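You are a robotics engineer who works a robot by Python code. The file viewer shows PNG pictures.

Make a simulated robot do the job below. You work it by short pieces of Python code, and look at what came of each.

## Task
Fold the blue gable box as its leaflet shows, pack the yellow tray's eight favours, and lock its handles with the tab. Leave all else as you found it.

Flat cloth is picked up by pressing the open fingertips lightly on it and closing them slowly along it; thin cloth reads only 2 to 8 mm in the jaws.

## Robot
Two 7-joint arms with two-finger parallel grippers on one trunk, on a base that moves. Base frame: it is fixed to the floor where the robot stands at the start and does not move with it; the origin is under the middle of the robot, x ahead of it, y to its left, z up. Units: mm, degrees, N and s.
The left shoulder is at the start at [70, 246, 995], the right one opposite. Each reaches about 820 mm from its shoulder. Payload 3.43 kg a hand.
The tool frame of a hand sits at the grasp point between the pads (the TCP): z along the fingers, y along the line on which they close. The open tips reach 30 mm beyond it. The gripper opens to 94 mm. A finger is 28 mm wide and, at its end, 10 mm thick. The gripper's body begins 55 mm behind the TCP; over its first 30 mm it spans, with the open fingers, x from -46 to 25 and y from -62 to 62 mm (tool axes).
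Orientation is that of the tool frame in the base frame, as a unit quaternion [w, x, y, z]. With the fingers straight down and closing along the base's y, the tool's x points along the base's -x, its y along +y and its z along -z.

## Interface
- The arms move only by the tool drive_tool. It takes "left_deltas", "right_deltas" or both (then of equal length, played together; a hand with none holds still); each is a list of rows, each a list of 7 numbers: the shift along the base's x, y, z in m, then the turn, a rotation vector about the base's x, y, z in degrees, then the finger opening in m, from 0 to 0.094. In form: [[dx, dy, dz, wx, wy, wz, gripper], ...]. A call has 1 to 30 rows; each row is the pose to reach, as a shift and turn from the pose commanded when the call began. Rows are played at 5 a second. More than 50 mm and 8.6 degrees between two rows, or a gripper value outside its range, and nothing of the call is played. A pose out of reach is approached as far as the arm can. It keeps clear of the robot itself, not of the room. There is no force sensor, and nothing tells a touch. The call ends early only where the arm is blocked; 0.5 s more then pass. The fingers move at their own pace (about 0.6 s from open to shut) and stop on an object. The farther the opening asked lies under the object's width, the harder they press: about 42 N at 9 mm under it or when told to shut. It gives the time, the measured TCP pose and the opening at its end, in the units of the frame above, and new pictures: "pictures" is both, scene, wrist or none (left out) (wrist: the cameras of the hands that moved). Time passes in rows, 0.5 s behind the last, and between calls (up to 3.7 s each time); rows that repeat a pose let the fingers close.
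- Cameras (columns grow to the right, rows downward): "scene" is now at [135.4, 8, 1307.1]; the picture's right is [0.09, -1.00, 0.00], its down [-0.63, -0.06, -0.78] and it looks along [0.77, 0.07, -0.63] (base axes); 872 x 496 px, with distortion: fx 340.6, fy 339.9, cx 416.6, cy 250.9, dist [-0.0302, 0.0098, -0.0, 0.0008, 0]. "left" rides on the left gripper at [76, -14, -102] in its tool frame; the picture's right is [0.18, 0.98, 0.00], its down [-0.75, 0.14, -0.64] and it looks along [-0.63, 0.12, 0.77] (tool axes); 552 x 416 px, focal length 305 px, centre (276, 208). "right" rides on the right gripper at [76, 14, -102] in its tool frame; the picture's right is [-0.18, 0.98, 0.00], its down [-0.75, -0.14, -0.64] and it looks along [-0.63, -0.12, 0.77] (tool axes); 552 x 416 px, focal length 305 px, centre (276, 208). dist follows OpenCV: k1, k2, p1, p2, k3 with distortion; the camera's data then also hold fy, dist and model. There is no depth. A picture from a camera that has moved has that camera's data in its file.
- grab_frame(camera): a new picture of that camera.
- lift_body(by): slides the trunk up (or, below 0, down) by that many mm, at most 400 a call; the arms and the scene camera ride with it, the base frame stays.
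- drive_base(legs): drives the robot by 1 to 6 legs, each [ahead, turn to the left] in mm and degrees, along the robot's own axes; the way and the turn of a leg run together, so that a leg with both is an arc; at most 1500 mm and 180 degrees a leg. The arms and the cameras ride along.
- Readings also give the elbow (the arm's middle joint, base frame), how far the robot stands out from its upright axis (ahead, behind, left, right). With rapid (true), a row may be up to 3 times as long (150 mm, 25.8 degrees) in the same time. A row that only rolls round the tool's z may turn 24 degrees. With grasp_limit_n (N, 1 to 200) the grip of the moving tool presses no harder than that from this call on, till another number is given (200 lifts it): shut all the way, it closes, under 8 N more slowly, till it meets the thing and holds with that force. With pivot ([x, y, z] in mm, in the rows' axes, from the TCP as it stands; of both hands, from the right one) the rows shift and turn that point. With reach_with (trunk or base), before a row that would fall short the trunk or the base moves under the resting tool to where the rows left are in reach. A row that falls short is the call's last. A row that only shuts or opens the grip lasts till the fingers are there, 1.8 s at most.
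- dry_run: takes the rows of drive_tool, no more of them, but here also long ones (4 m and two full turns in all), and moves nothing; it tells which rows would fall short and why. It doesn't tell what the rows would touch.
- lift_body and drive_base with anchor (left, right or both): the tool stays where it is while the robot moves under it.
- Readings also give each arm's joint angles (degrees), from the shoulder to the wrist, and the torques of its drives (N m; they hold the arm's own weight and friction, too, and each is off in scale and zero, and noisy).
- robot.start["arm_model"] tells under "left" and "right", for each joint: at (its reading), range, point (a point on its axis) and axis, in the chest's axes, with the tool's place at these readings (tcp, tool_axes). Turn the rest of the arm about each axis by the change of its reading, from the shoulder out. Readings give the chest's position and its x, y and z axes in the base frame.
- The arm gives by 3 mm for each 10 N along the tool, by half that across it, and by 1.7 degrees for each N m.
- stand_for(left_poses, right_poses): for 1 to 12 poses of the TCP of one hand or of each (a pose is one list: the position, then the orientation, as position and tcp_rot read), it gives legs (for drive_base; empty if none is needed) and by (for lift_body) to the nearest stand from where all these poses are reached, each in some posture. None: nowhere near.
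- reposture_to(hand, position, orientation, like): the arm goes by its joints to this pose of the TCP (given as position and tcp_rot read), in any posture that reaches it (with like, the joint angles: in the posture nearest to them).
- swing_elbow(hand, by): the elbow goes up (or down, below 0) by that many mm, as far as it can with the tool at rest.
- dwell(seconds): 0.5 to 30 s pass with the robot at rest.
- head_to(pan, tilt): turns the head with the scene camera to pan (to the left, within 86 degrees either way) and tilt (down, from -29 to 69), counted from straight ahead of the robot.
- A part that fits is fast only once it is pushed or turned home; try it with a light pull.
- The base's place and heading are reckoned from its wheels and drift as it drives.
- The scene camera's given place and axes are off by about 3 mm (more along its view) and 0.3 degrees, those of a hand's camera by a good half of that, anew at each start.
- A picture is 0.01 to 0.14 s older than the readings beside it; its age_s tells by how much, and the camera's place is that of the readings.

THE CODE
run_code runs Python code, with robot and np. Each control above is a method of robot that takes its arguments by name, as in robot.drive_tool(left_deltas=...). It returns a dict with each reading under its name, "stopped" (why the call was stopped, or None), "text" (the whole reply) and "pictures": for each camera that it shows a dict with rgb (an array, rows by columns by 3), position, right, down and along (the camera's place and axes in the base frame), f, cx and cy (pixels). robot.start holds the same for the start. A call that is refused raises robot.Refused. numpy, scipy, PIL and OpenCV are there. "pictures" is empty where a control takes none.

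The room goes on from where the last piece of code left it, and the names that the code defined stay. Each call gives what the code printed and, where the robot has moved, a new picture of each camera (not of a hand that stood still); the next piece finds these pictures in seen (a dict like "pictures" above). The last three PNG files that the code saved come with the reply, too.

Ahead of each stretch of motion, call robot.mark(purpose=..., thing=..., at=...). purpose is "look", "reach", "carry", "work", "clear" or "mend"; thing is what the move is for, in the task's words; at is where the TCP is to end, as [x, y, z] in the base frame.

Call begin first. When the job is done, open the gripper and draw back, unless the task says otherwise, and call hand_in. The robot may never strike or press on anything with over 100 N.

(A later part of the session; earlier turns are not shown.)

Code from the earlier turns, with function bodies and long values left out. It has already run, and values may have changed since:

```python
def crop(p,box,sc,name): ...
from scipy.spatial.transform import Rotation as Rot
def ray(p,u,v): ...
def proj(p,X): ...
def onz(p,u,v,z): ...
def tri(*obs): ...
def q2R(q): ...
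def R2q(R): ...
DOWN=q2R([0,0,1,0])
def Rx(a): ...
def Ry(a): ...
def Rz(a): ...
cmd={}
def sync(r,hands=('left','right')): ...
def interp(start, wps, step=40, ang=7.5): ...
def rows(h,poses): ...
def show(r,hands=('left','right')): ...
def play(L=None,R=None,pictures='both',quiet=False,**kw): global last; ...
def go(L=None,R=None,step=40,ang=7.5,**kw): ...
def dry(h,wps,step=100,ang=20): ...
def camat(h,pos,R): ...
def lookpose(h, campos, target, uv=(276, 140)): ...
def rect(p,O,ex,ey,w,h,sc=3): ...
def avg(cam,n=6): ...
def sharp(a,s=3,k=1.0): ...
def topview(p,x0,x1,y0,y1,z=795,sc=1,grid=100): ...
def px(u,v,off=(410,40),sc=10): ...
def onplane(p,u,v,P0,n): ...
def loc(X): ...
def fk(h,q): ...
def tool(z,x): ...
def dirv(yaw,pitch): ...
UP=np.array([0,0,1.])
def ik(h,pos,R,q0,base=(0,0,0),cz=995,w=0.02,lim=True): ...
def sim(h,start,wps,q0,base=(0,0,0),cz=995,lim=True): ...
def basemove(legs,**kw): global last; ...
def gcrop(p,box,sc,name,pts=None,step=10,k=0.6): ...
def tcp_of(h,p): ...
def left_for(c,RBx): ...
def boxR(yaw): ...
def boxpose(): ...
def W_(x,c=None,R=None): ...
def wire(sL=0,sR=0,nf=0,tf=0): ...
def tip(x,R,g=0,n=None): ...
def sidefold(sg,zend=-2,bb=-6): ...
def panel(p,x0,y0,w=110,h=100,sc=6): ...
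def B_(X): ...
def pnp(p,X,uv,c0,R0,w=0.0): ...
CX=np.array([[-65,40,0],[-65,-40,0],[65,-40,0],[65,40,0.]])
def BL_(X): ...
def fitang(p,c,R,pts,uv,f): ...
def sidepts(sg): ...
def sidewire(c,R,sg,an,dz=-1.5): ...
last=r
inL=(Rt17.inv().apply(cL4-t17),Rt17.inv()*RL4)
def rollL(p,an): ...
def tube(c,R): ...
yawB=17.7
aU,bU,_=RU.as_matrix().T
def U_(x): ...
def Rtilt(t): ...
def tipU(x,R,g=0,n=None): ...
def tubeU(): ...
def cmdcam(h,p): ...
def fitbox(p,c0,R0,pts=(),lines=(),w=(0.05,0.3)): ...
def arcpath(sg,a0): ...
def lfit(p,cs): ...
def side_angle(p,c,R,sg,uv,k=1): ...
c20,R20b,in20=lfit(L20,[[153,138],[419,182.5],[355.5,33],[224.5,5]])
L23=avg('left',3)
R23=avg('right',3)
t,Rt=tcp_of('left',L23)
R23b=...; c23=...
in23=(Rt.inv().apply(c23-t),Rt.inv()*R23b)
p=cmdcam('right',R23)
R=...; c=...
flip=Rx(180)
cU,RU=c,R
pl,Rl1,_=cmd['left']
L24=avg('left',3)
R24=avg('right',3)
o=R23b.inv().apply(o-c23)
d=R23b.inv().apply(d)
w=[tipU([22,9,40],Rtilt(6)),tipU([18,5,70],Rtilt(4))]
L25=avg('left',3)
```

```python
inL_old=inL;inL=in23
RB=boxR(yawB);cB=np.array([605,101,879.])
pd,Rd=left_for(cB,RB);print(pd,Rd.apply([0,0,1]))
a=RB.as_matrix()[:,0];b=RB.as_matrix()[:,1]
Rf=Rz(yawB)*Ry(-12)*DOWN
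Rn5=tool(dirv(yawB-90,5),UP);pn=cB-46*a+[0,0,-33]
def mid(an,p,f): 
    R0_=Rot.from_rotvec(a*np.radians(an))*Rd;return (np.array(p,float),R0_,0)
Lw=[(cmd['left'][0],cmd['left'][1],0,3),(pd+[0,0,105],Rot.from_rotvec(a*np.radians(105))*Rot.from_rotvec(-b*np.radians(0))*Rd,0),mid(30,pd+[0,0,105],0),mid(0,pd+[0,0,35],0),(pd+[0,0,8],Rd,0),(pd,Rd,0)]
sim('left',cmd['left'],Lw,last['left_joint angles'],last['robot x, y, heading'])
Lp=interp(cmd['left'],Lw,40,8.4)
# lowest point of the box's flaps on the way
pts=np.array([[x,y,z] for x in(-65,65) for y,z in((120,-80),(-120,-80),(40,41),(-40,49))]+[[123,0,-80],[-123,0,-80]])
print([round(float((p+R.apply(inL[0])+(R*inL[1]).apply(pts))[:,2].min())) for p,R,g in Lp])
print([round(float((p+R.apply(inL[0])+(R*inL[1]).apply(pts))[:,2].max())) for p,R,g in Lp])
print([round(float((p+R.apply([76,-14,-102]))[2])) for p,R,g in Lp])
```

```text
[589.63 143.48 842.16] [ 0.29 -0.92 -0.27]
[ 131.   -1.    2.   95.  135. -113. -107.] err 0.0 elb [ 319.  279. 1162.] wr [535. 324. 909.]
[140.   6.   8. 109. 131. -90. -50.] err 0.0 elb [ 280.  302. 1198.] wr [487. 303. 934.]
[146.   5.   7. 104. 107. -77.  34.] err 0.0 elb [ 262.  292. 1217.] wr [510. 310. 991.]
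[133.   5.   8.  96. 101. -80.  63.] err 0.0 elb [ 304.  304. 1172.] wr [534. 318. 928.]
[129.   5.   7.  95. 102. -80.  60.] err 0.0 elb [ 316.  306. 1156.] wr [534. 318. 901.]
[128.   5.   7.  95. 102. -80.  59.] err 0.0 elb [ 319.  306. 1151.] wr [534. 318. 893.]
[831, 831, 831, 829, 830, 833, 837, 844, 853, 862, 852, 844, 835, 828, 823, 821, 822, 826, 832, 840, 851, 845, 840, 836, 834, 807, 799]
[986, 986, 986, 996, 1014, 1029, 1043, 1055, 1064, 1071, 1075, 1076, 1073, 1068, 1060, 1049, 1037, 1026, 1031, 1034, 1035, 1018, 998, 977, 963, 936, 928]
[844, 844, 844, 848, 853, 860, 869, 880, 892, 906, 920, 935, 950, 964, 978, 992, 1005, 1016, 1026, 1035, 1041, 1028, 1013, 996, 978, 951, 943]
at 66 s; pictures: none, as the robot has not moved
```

```python
robot.mark(purpose='mend',thing='blue gable box',at=pd.tolist())
Rw=[tipU([18,0,120],Rtilt(0)),(W_([120,-20,215]),Rz(yawB+45)*Ry(-6)*DOWN,0),(W_([110,-20,215]),Rf,0,10)]
Rp=interp(cmd['right'],Rw,45,8.4)
Lp=[Lp[0]]+Lp
r=play(Lp,Rp,pictures='none',grasp_limit_n=14)
if not r['stopped']:
    r=play([(pd,Rd,92),(pd,Rd,92)]+interp((pd,Rd,92),[(pn,Rn5,92,3)])+[(pn,Rn5,92),(pn,Rn5,0)],interp(cmd['right'],[tip([30,0,90],Rf,0,5)]),grasp_limit_n=14)
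L26=avg('left',3);R26=avg('right',3);gcrop(L26,(100,0,480,260),3.5,'b.png');gcrop(R26,(120,0,472,230),3.5,'a.png',wire(50,92,14,7))
```

```text
left [590.9, 146.3, 842.4] w 81.9 z [0.29, -0.92, -0.27] x [0.08, -0.25, 0.96] J [128.0, 6.4, 8.8, 94.8, 99.7, -78.4, 58.8] elb [318.0, 318.2, 1147.3] err [1.27 2.82 0.24]
right [619.1, -7.7, 1092.7] w 0.2 z [0.2, 0.06, -0.98] x [-0.93, -0.3, -0.21] J [146.6, 22.7, 57.4, 79.4, -14.1, -106.2, 74.5] elb [395.8, -293.3, 1219.0] err [-0.29  2.17 -1.3 ]
t 72.2 stopped None chest [82.5, -28.9, 995.1] base [81.8, -31.7, 14.7]
left [591.3, 147.6, 845.5] w 82.1 z [0.3, -0.95, -0.09] x [0.02, -0.09, 1.0] J [122.5, 11.6, 12.5, 92.8, 103.1, -84.6, 56.7] elb [321.3, 339.1, 1124.3] err [ 0.29  2.78 -0.5 ]
right [608.7, 70.4, 999.0] w 0.2 z [0.2, 0.06, -0.98] x [-0.93, -0.3, -0.21] J [138.8, 13.7, 57.0, 82.9, -23.6, -89.9, 76.8] elb [419.8, -240.9, 1201.9] err [ 0.52 -0.12  0.66]
t 74.9 stopped None chest [82.8, -28.7, 995.0] base [81.8, -31.7, 14.7]
at 75 s; pictures: scene, right, left, b.png, a.png
```

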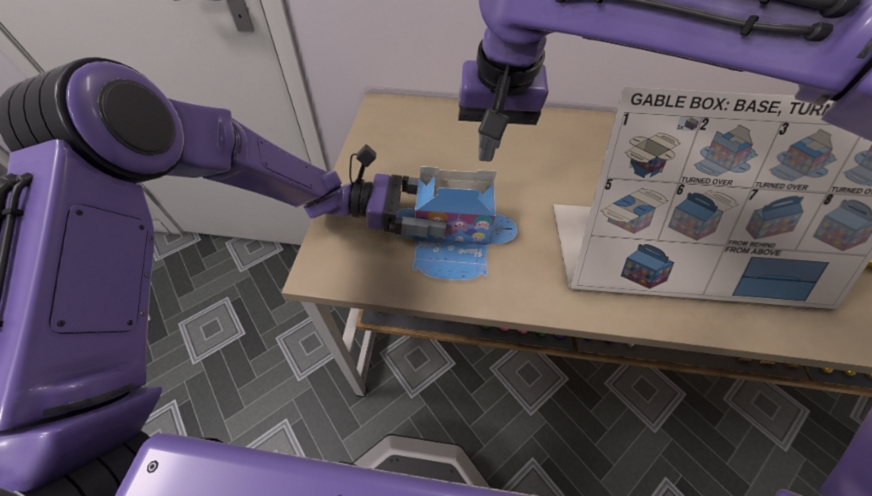

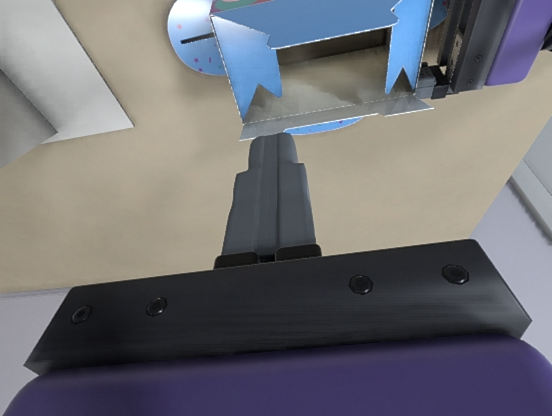

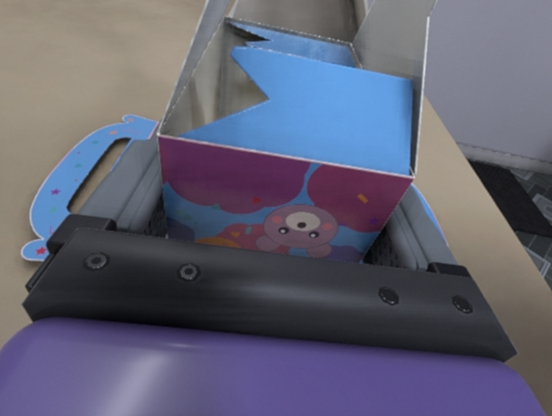

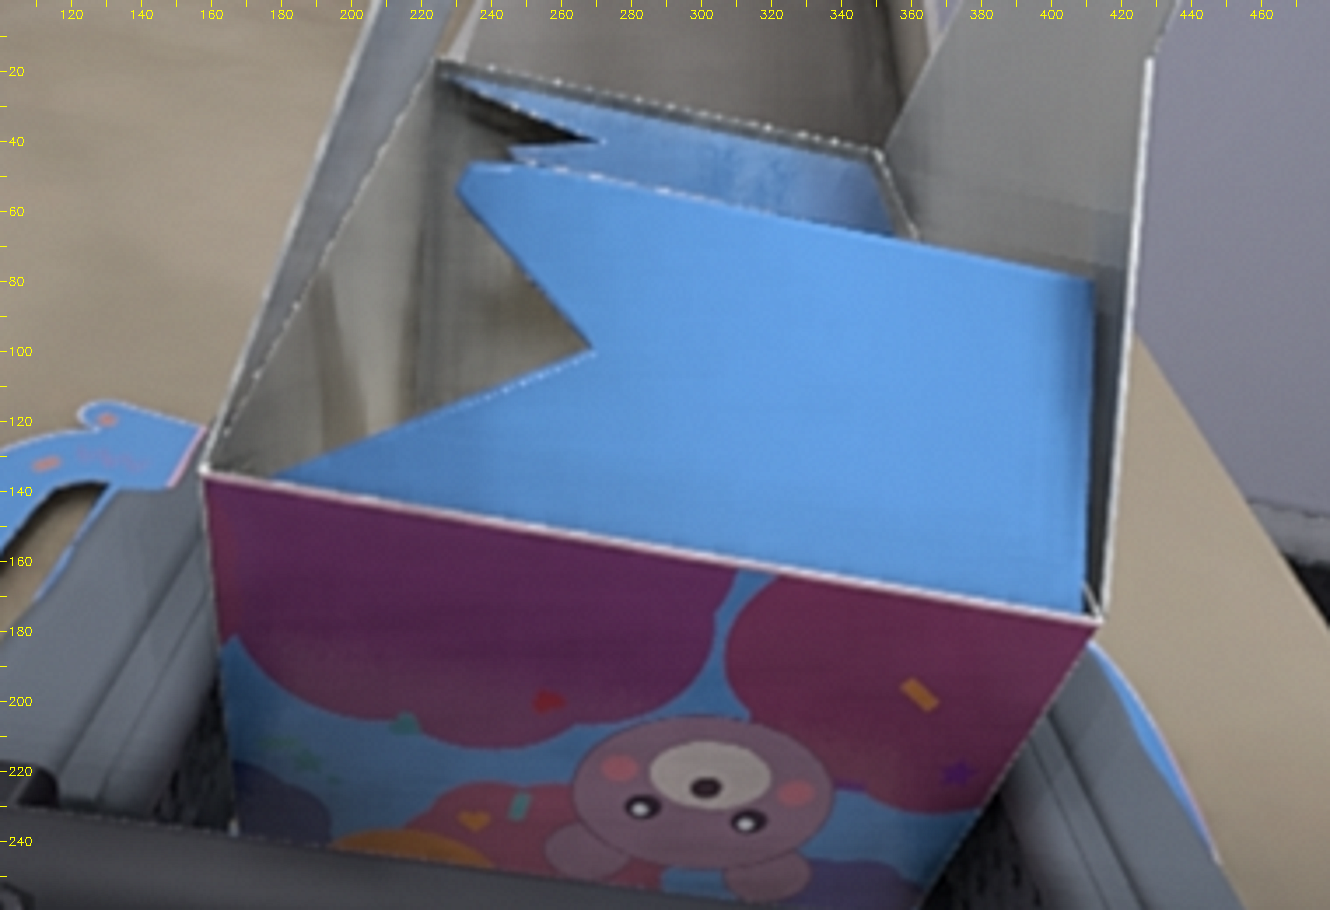

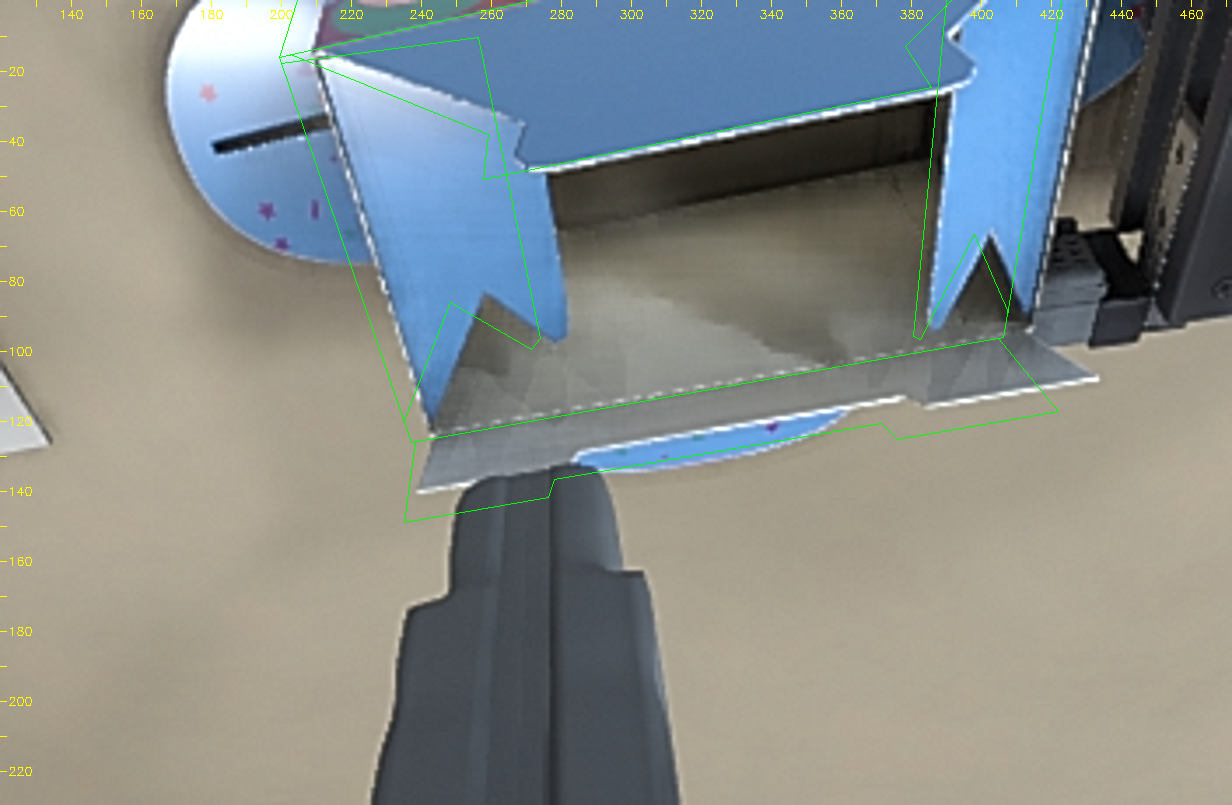

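```python
c26,R26b,inL=lfit(L26,[[158,134.5],[414.5,177.5],[350.5,43],[225.5,16.5]]);print(inL[0])
p=cmdcam('right',R26)
c,R=fitbox(p,cB,RB,[([65,-40,0],(210,15.5)),([65,40,0],(242,125)),([-65,40,0],(414.5,94.5))],w=(0.05,2))
cB=np.array([c[0],c[1],879.]);print(c)
w=[tip([-20,-6,55],Rf),tip([-45,-6,32],Rf),tip([-43,-6,20],Rf),tip([-40,-6,11],Rf),tip([-38,-6,6],Rf),tip([-38,-6,4],Rf),tip([-38,-6,3],Rf)]
robot.mark(purpose='mend',thing='left side base flap of the box',at=w[-1][0].tolist())
r=go(R=w,pictures='none')
L27=avg('left',3);gcrop(L27,(100,0,480,260),3.5,'a.png')
w=[tip([-30,-2,25],Rf),tip([-10,15,55],Rf),tip([0,45,54],Rf),tip([0,54,32],Rf)]
robot.mark(purpose='reach',thing='notched base flap of the box',at=w[-1][0].tolist())
r=go(R=w)
L28=avg('left',3);gcrop(L28,(100,0,480,260),3.5,'b.png')
```

```text
[37.41 -1.35 44.24]
shift [-5.14  2.87 -0.07] turn [-0.09 -0.08 -0.02] res [-1.06 -0.65  2.16  0.25 -0.7   0.59]
[606.17 106.77 878.93]
right [583.4, 140.7, 912.3] w 0.2 z [0.2, 0.06, -0.98] x [-0.93, -0.3, -0.21] J [131.4, 2.2, 56.1, 81.2, -30.2, -78.5, 81.1] elb [430.0, -179.8, 1176.0] err [0.44 1.45 0.96]
t 76.6 stopped None chest [82.8, -28.7, 995.0] base [81.8, -31.7, 14.7]
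right [650.6, 122.6, 941.1] w 0.2 z [0.2, 0.06, -0.98] x [-0.93, -0.3, -0.21] J [127.3, 2.8, 55.4, 66.8, -26.3, -86.6, 72.3] elb [446.1, -176.4, 1159.0] err [-1.07  1.31  0.76]
t 78.0 stopped None chest [82.9, -28.7, 995.3] base [81.8, -31.7, 14.7]
at 78 s; pictures: scene, right, a.png, b.png
```

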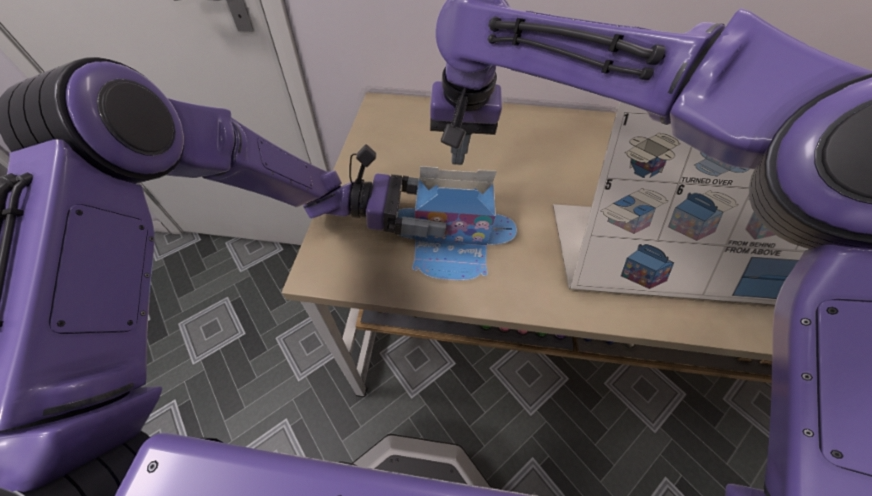

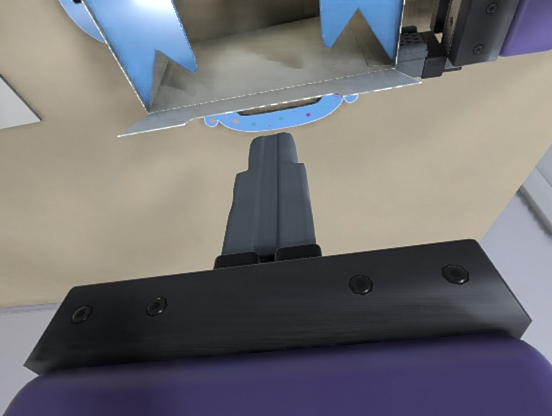

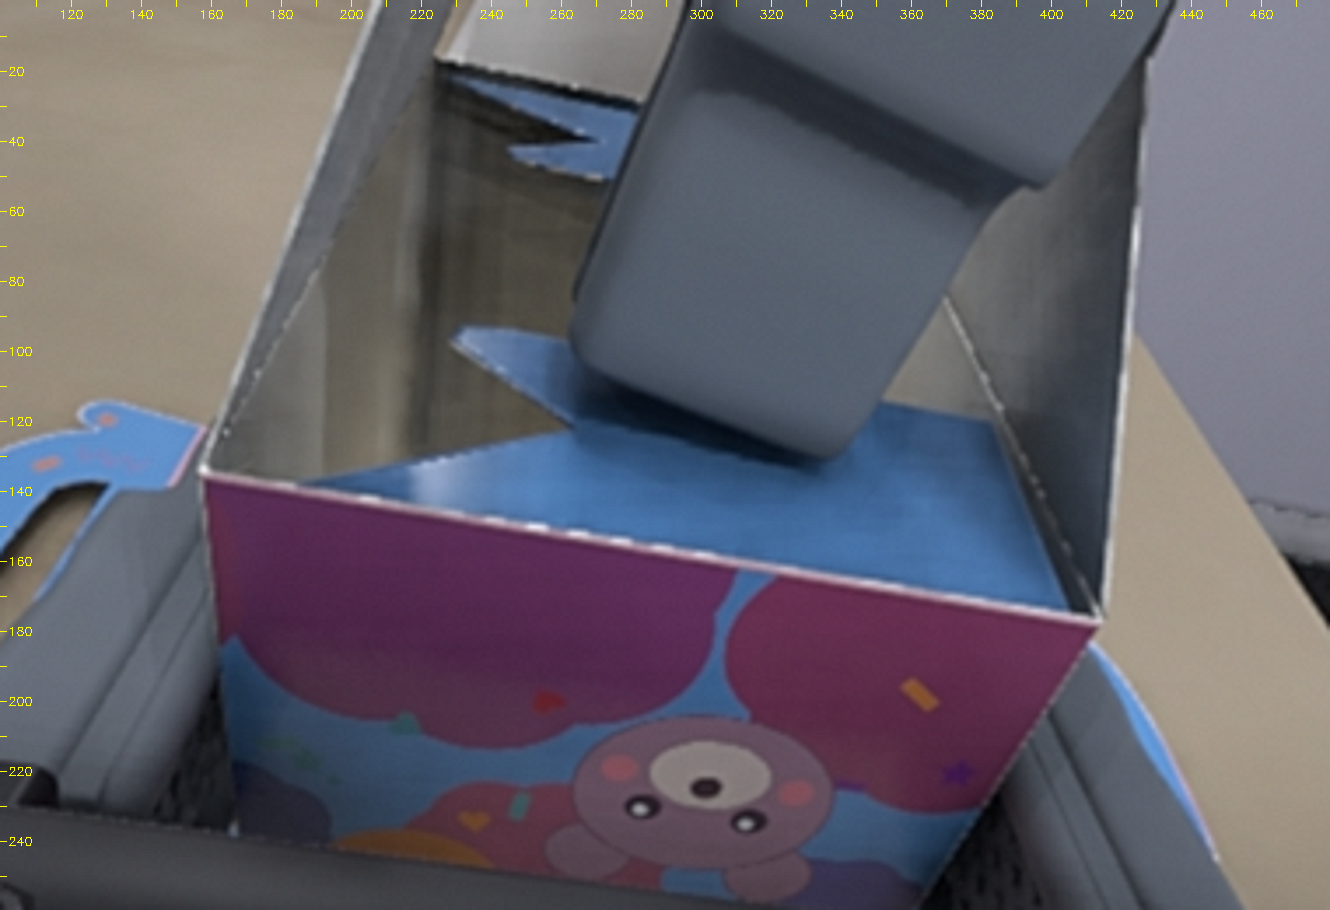

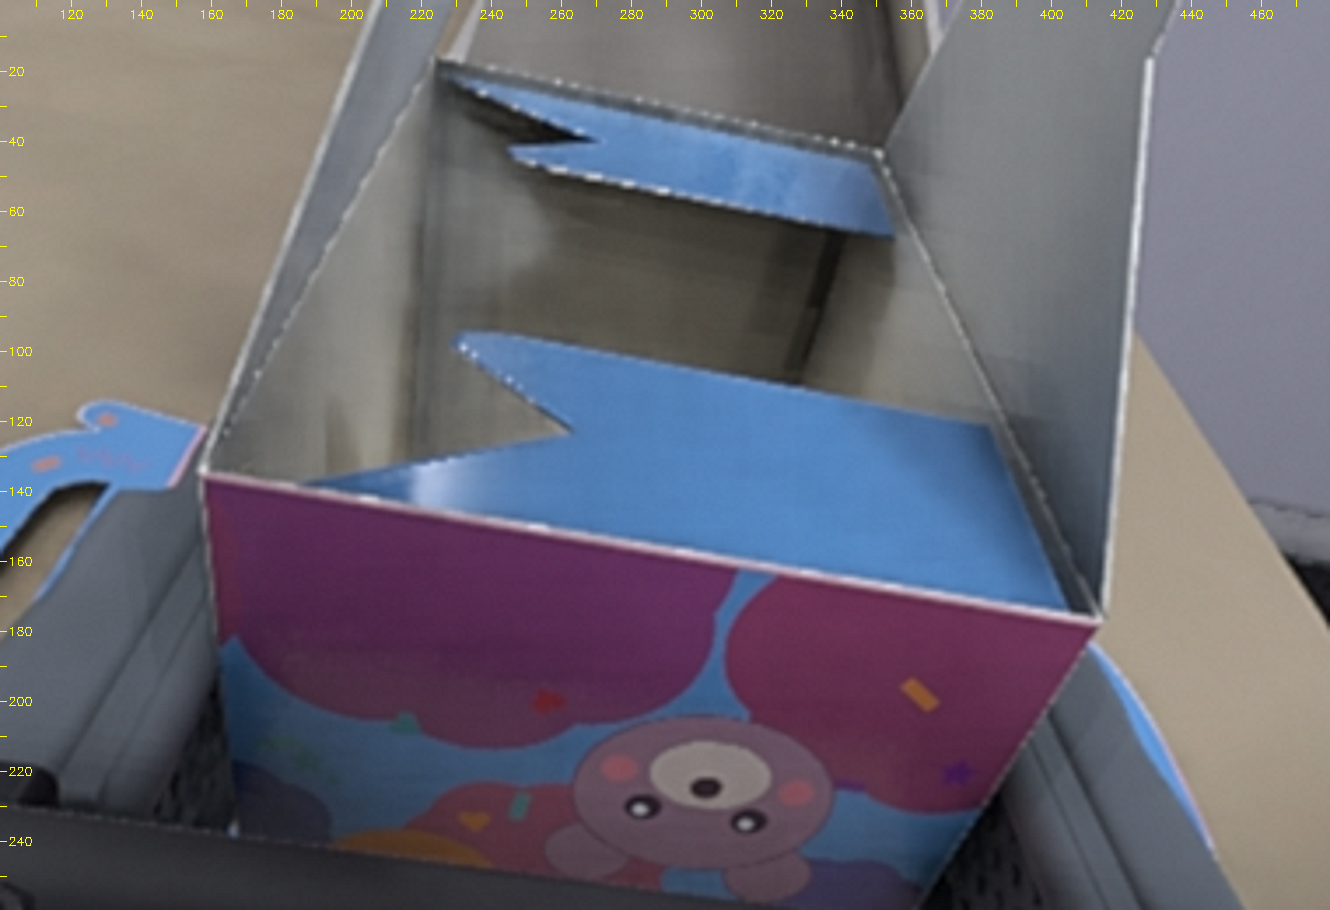

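```python
w=[tip([0,bb,z],Rf) for bb,z in [(43,23),(33,16),(21,9),(14,6),(11,4),(10,3)]]
robot.mark(purpose='work',thing='notched base flap of the box',at=w[-1][0].tolist())
r=go(R=w)
L29=avg('left',3);gcrop(L29,(100,0,480,260),3.5,'b.png')
```

```text
right [610.5, 108.1, 912.1] w 0.2 z [0.2, 0.06, -0.98] x [-0.93, -0.3, -0.21] J [131.0, 7.2, 54.4, 82.7, -31.8, -78.2, 77.5] elb [436.8, -204.4, 1171.5] err [0.74 0.19 0.76]
t 79.7 stopped None chest [82.8, -28.7, 994.8] base [81.8, -31.7, 14.7]
at 80 s; pictures: scene, right, b.png
```

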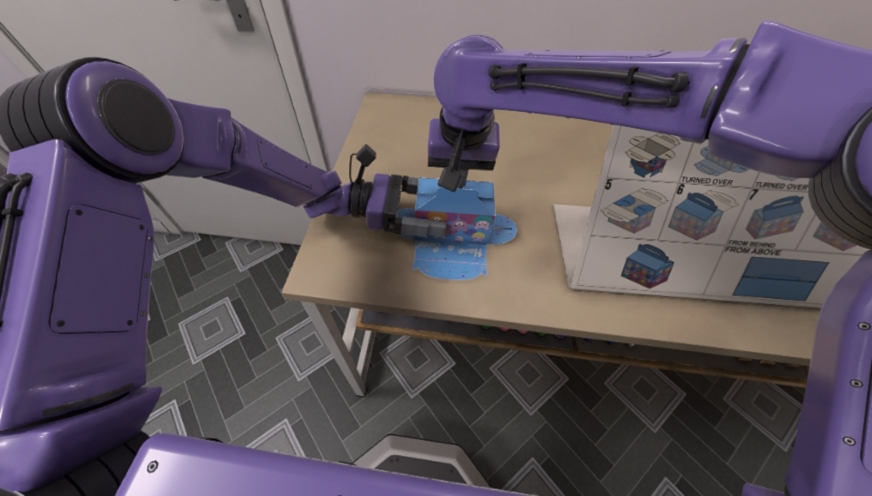

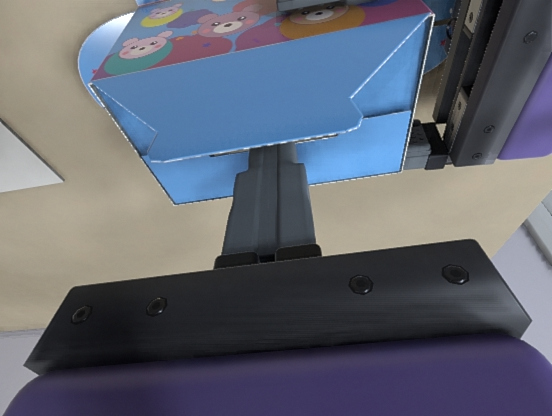

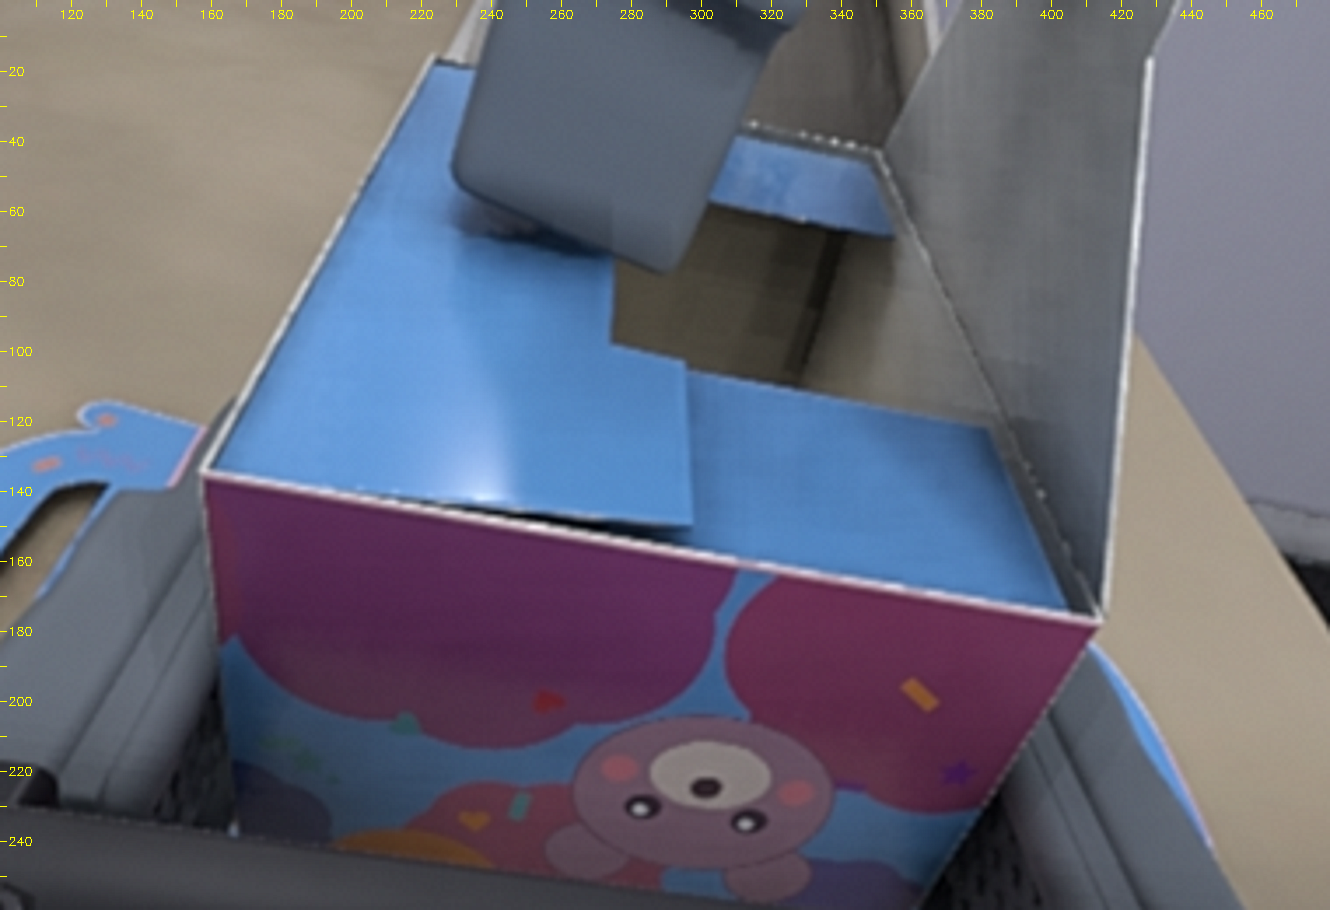

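```python
w=[tip([0,10,1.5],Rf),tip([0,10,0.5],Rf),tip([0,10,0.5],Rf,0,10)]
robot.mark(purpose='work',thing='notched base flap of the box',at=w[-1][0].tolist())
r=go(R=w,pictures='none')
L30=avg('left',3);gcrop(L30,(100,0,480,260),3.5,'a.png')
w=[tip([0,6,20],Rf),tip([0,-2,56],Rf),tip([0,-35,64],Rf),tip([0,-60,56],Rf),tip([0,-56,40],Rf)]
robot.mark(purpose='reach',thing='tongue flap of the box',at=w[-1][0].tolist())
r=go(R=w)
L31=avg('left',3);gcrop(L31,(100,0,480,260),3.5,'b.png')
```

```text
right [610.8, 108.5, 909.2] w 0.2 z [0.2, 0.06, -0.98] x [-0.93, -0.3, -0.21] J [130.9, 7.2, 54.3, 82.8, -32.0, -77.9, 77.4] elb [437.8, -204.4, 1170.6] err [1.04 0.59 0.36]
t 82.3 stopped None chest [82.6, -28.8, 994.8] base [81.8, -31.7, 14.7]
right [544.5, 87.5, 947.2] w 0.2 z [0.2, 0.06, -0.98] x [-0.93, -0.3, -0.21] J [141.4, 12.3, 56.8, 96.8, -28.5, -79.1, 84.1] elb [409.6, -238.7, 1211.6] err [-2.38 -0.34 -1.14]
t 83.8 stopped None chest [82.9, -28.7, 994.6] base [81.8, -31.7, 14.7]
at 84 s; pictures: scene, right, a.png, b.png
```

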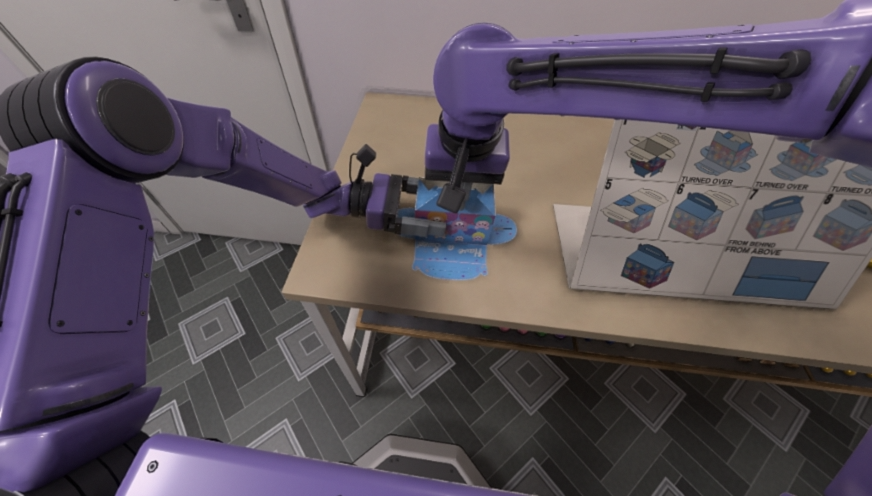

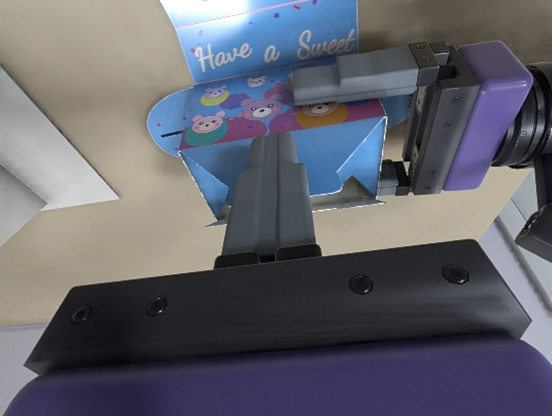

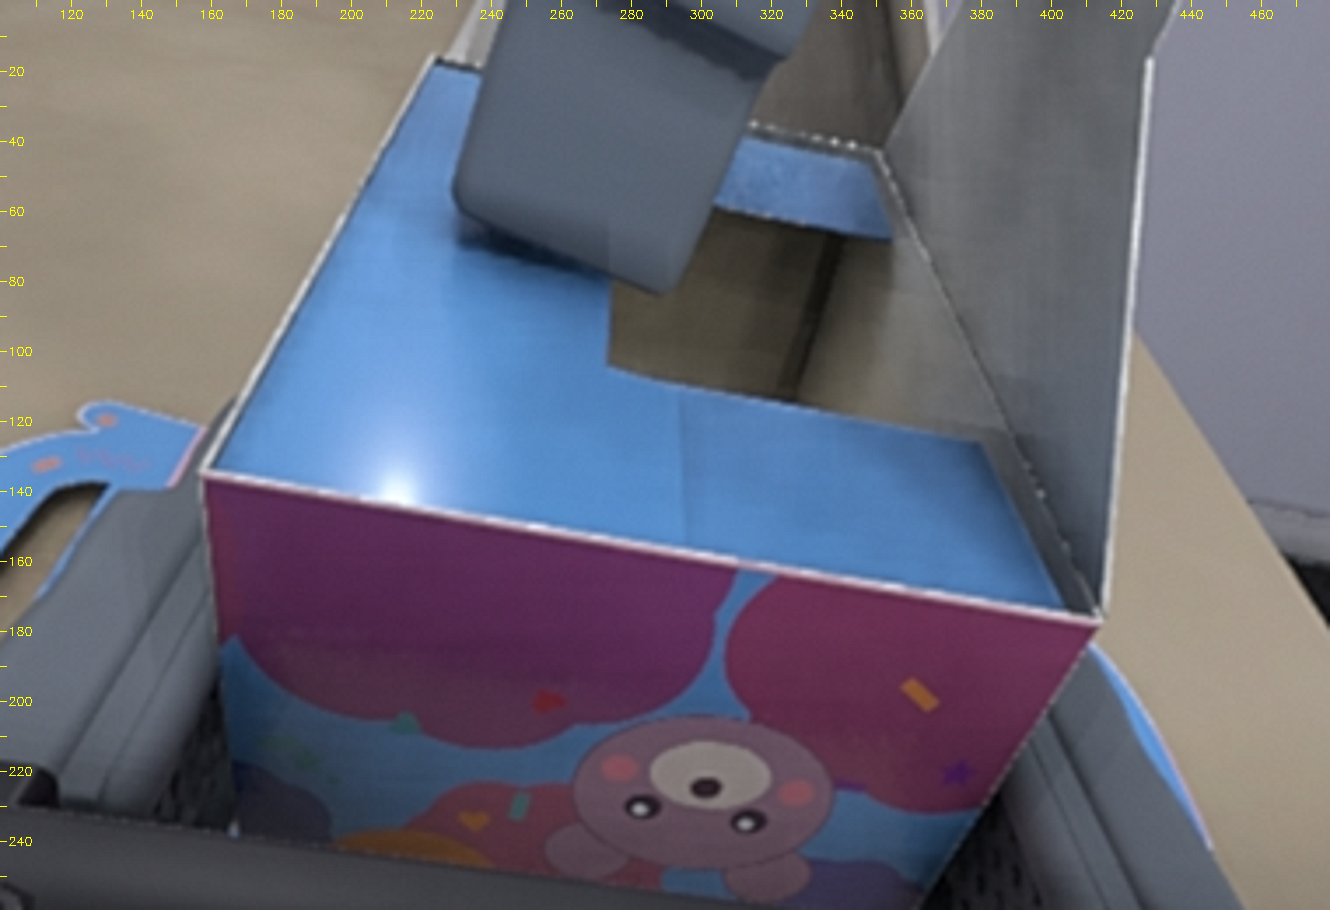

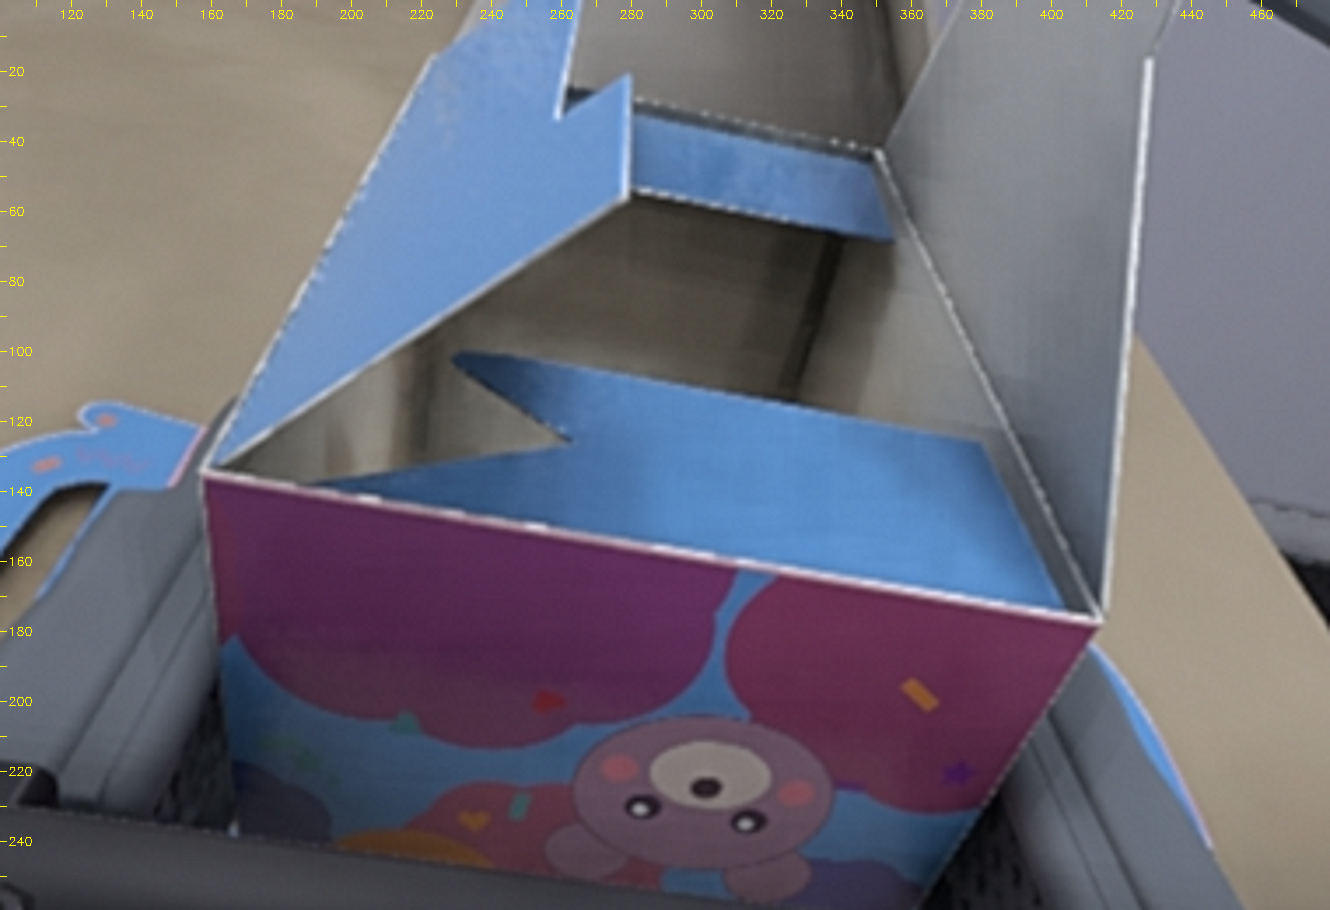

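```python
w=[tip([0,bb,z],Rf) for bb,z in [(-42,40),(-27,38),(-12,33.5),(2,28),(8,22),(8,14),(8,8),(8,4),(8,2),(8,1)]]
robot.mark(purpose='work',thing='tongue flap of the box',at=w[-1][0].tolist())
r=go(R=w)
L32=avg('left',3);R32=avg('right',3);gcrop(L32,(100,0,480,260),3.5,'b.png');gcrop(R32,(70,0,450,240),3.5,'a.png')
```

```text
right [609.0, 107.5, 917.6] w 0.2 z [0.2, 0.07, -0.98] x [-0.93, -0.3, -0.21] J [131.3, 7.8, 55.0, 82.8, -31.6, -79.0, 77.8] elb [439.5, -199.6, 1172.2] err [1.15 0.2  8.26]
t 86.2 stopped None chest [82.6, -27.6, 994.4] base [81.9, -31.7, 14.7]
at 86 s; pictures: scene, right, b.png, a.png
```

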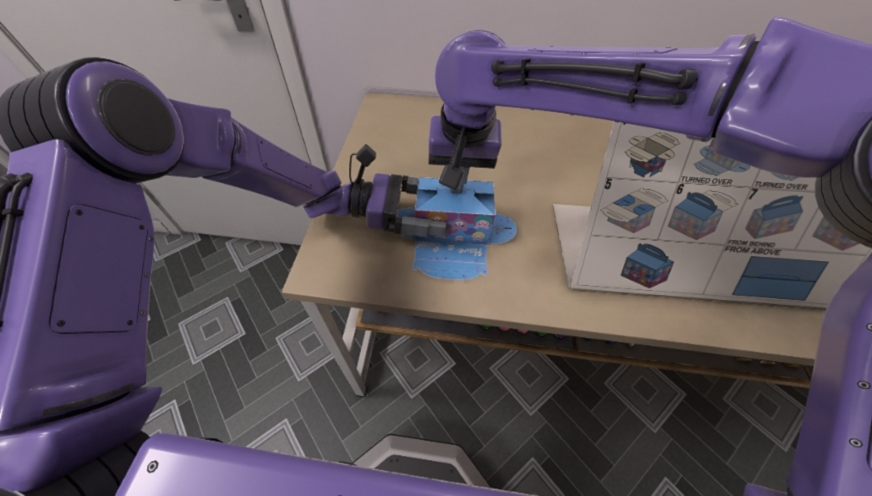

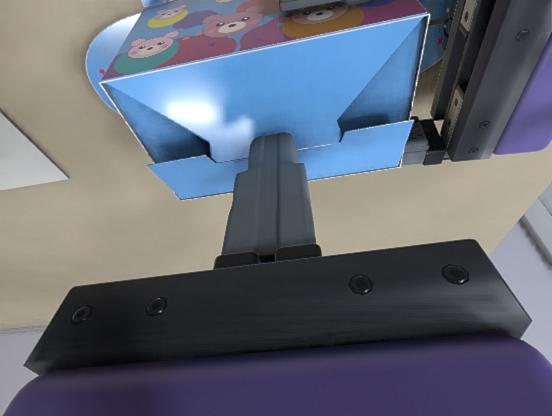

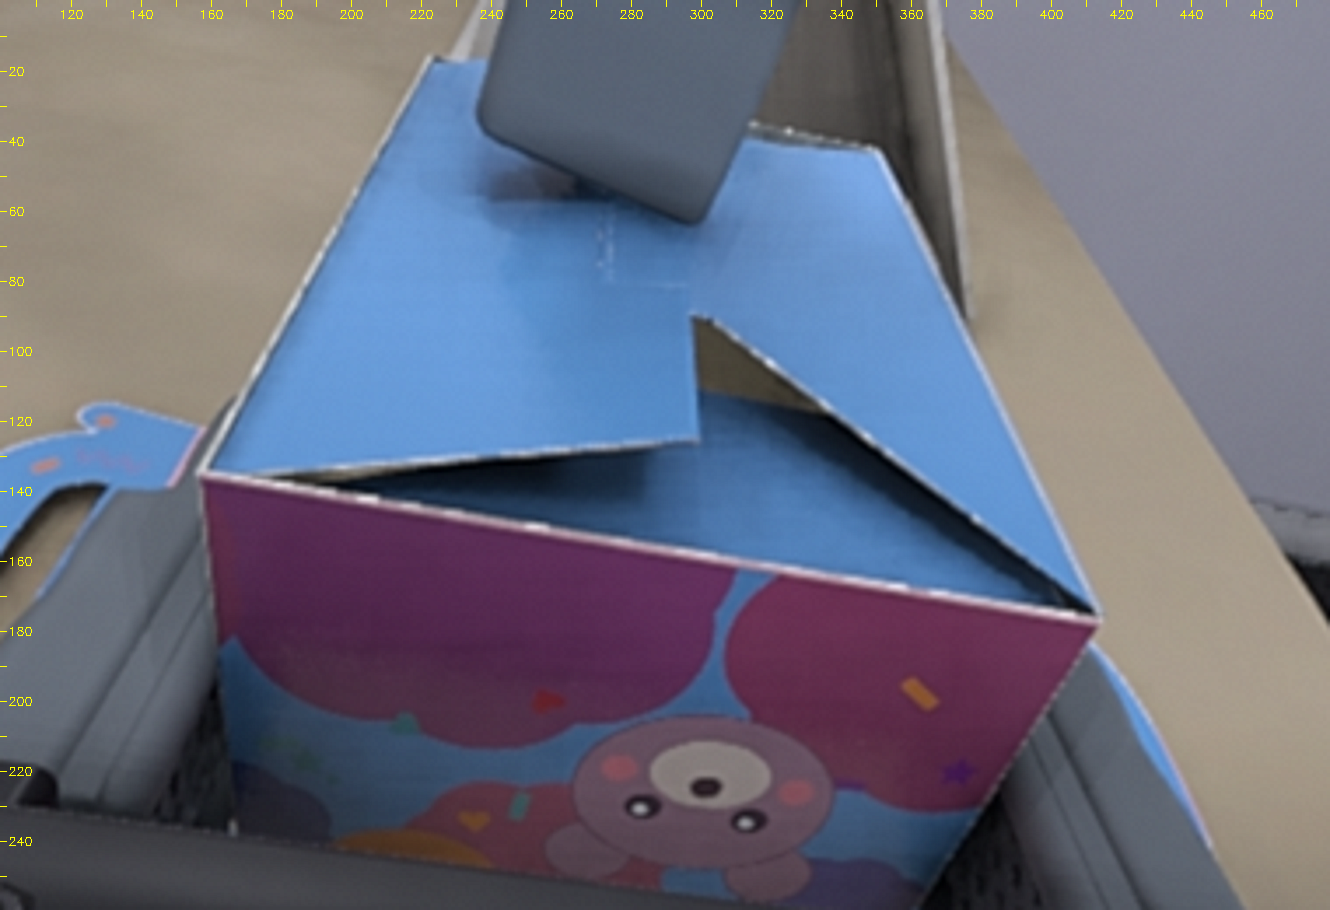

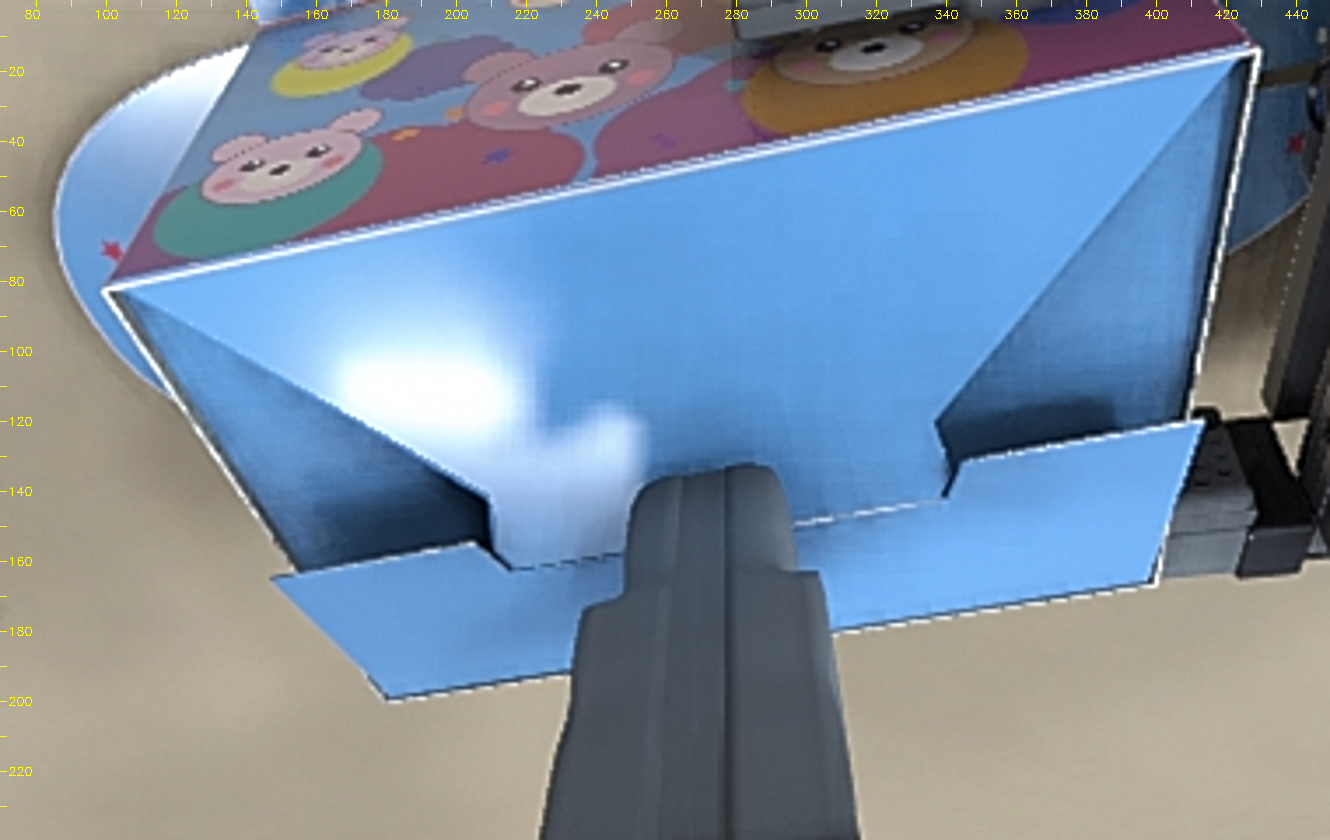

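```python
print(last['right_joint torques'])
w=[tip([0,8,9],Rf),tip([0,8,18],Rf),tip([0,6,44],Rf)]
robot.mark(purpose='mend',thing='tongue flap of the box',at=w[-1][0].tolist())
r=go(R=w)
print(last['right_joint torques'])
L33=avg('left',3);R33=avg('right',3);gcrop(L33,(100,0,480,260),3.5,'b.png');gcrop(R33,(70,0,450,240),3.5,'a.png')
```

```text
[11.21, 2.02, 2.16, -2.07, 0.24, 0.37, 0.08]
right [609.0, 105.9, 954.1] w 0.2 z [0.2, 0.06, -0.98] x [-0.93, -0.3, -0.21] J [133.6, 8.2, 57.0, 80.5, -27.7, -84.6, 78.0] elb [427.9, -208.2, 1185.0] err [ 3.05 -0.79  1.76]
t 87.4 stopped None chest [83.2, -27.9, 995.4] base [81.8, -31.7, 14.7]
[18.23, 5.09, 4.97, -7.71, -0.19, 0.16, 0.08]
at 88 s; pictures: scene, right, b.png, a.png
```

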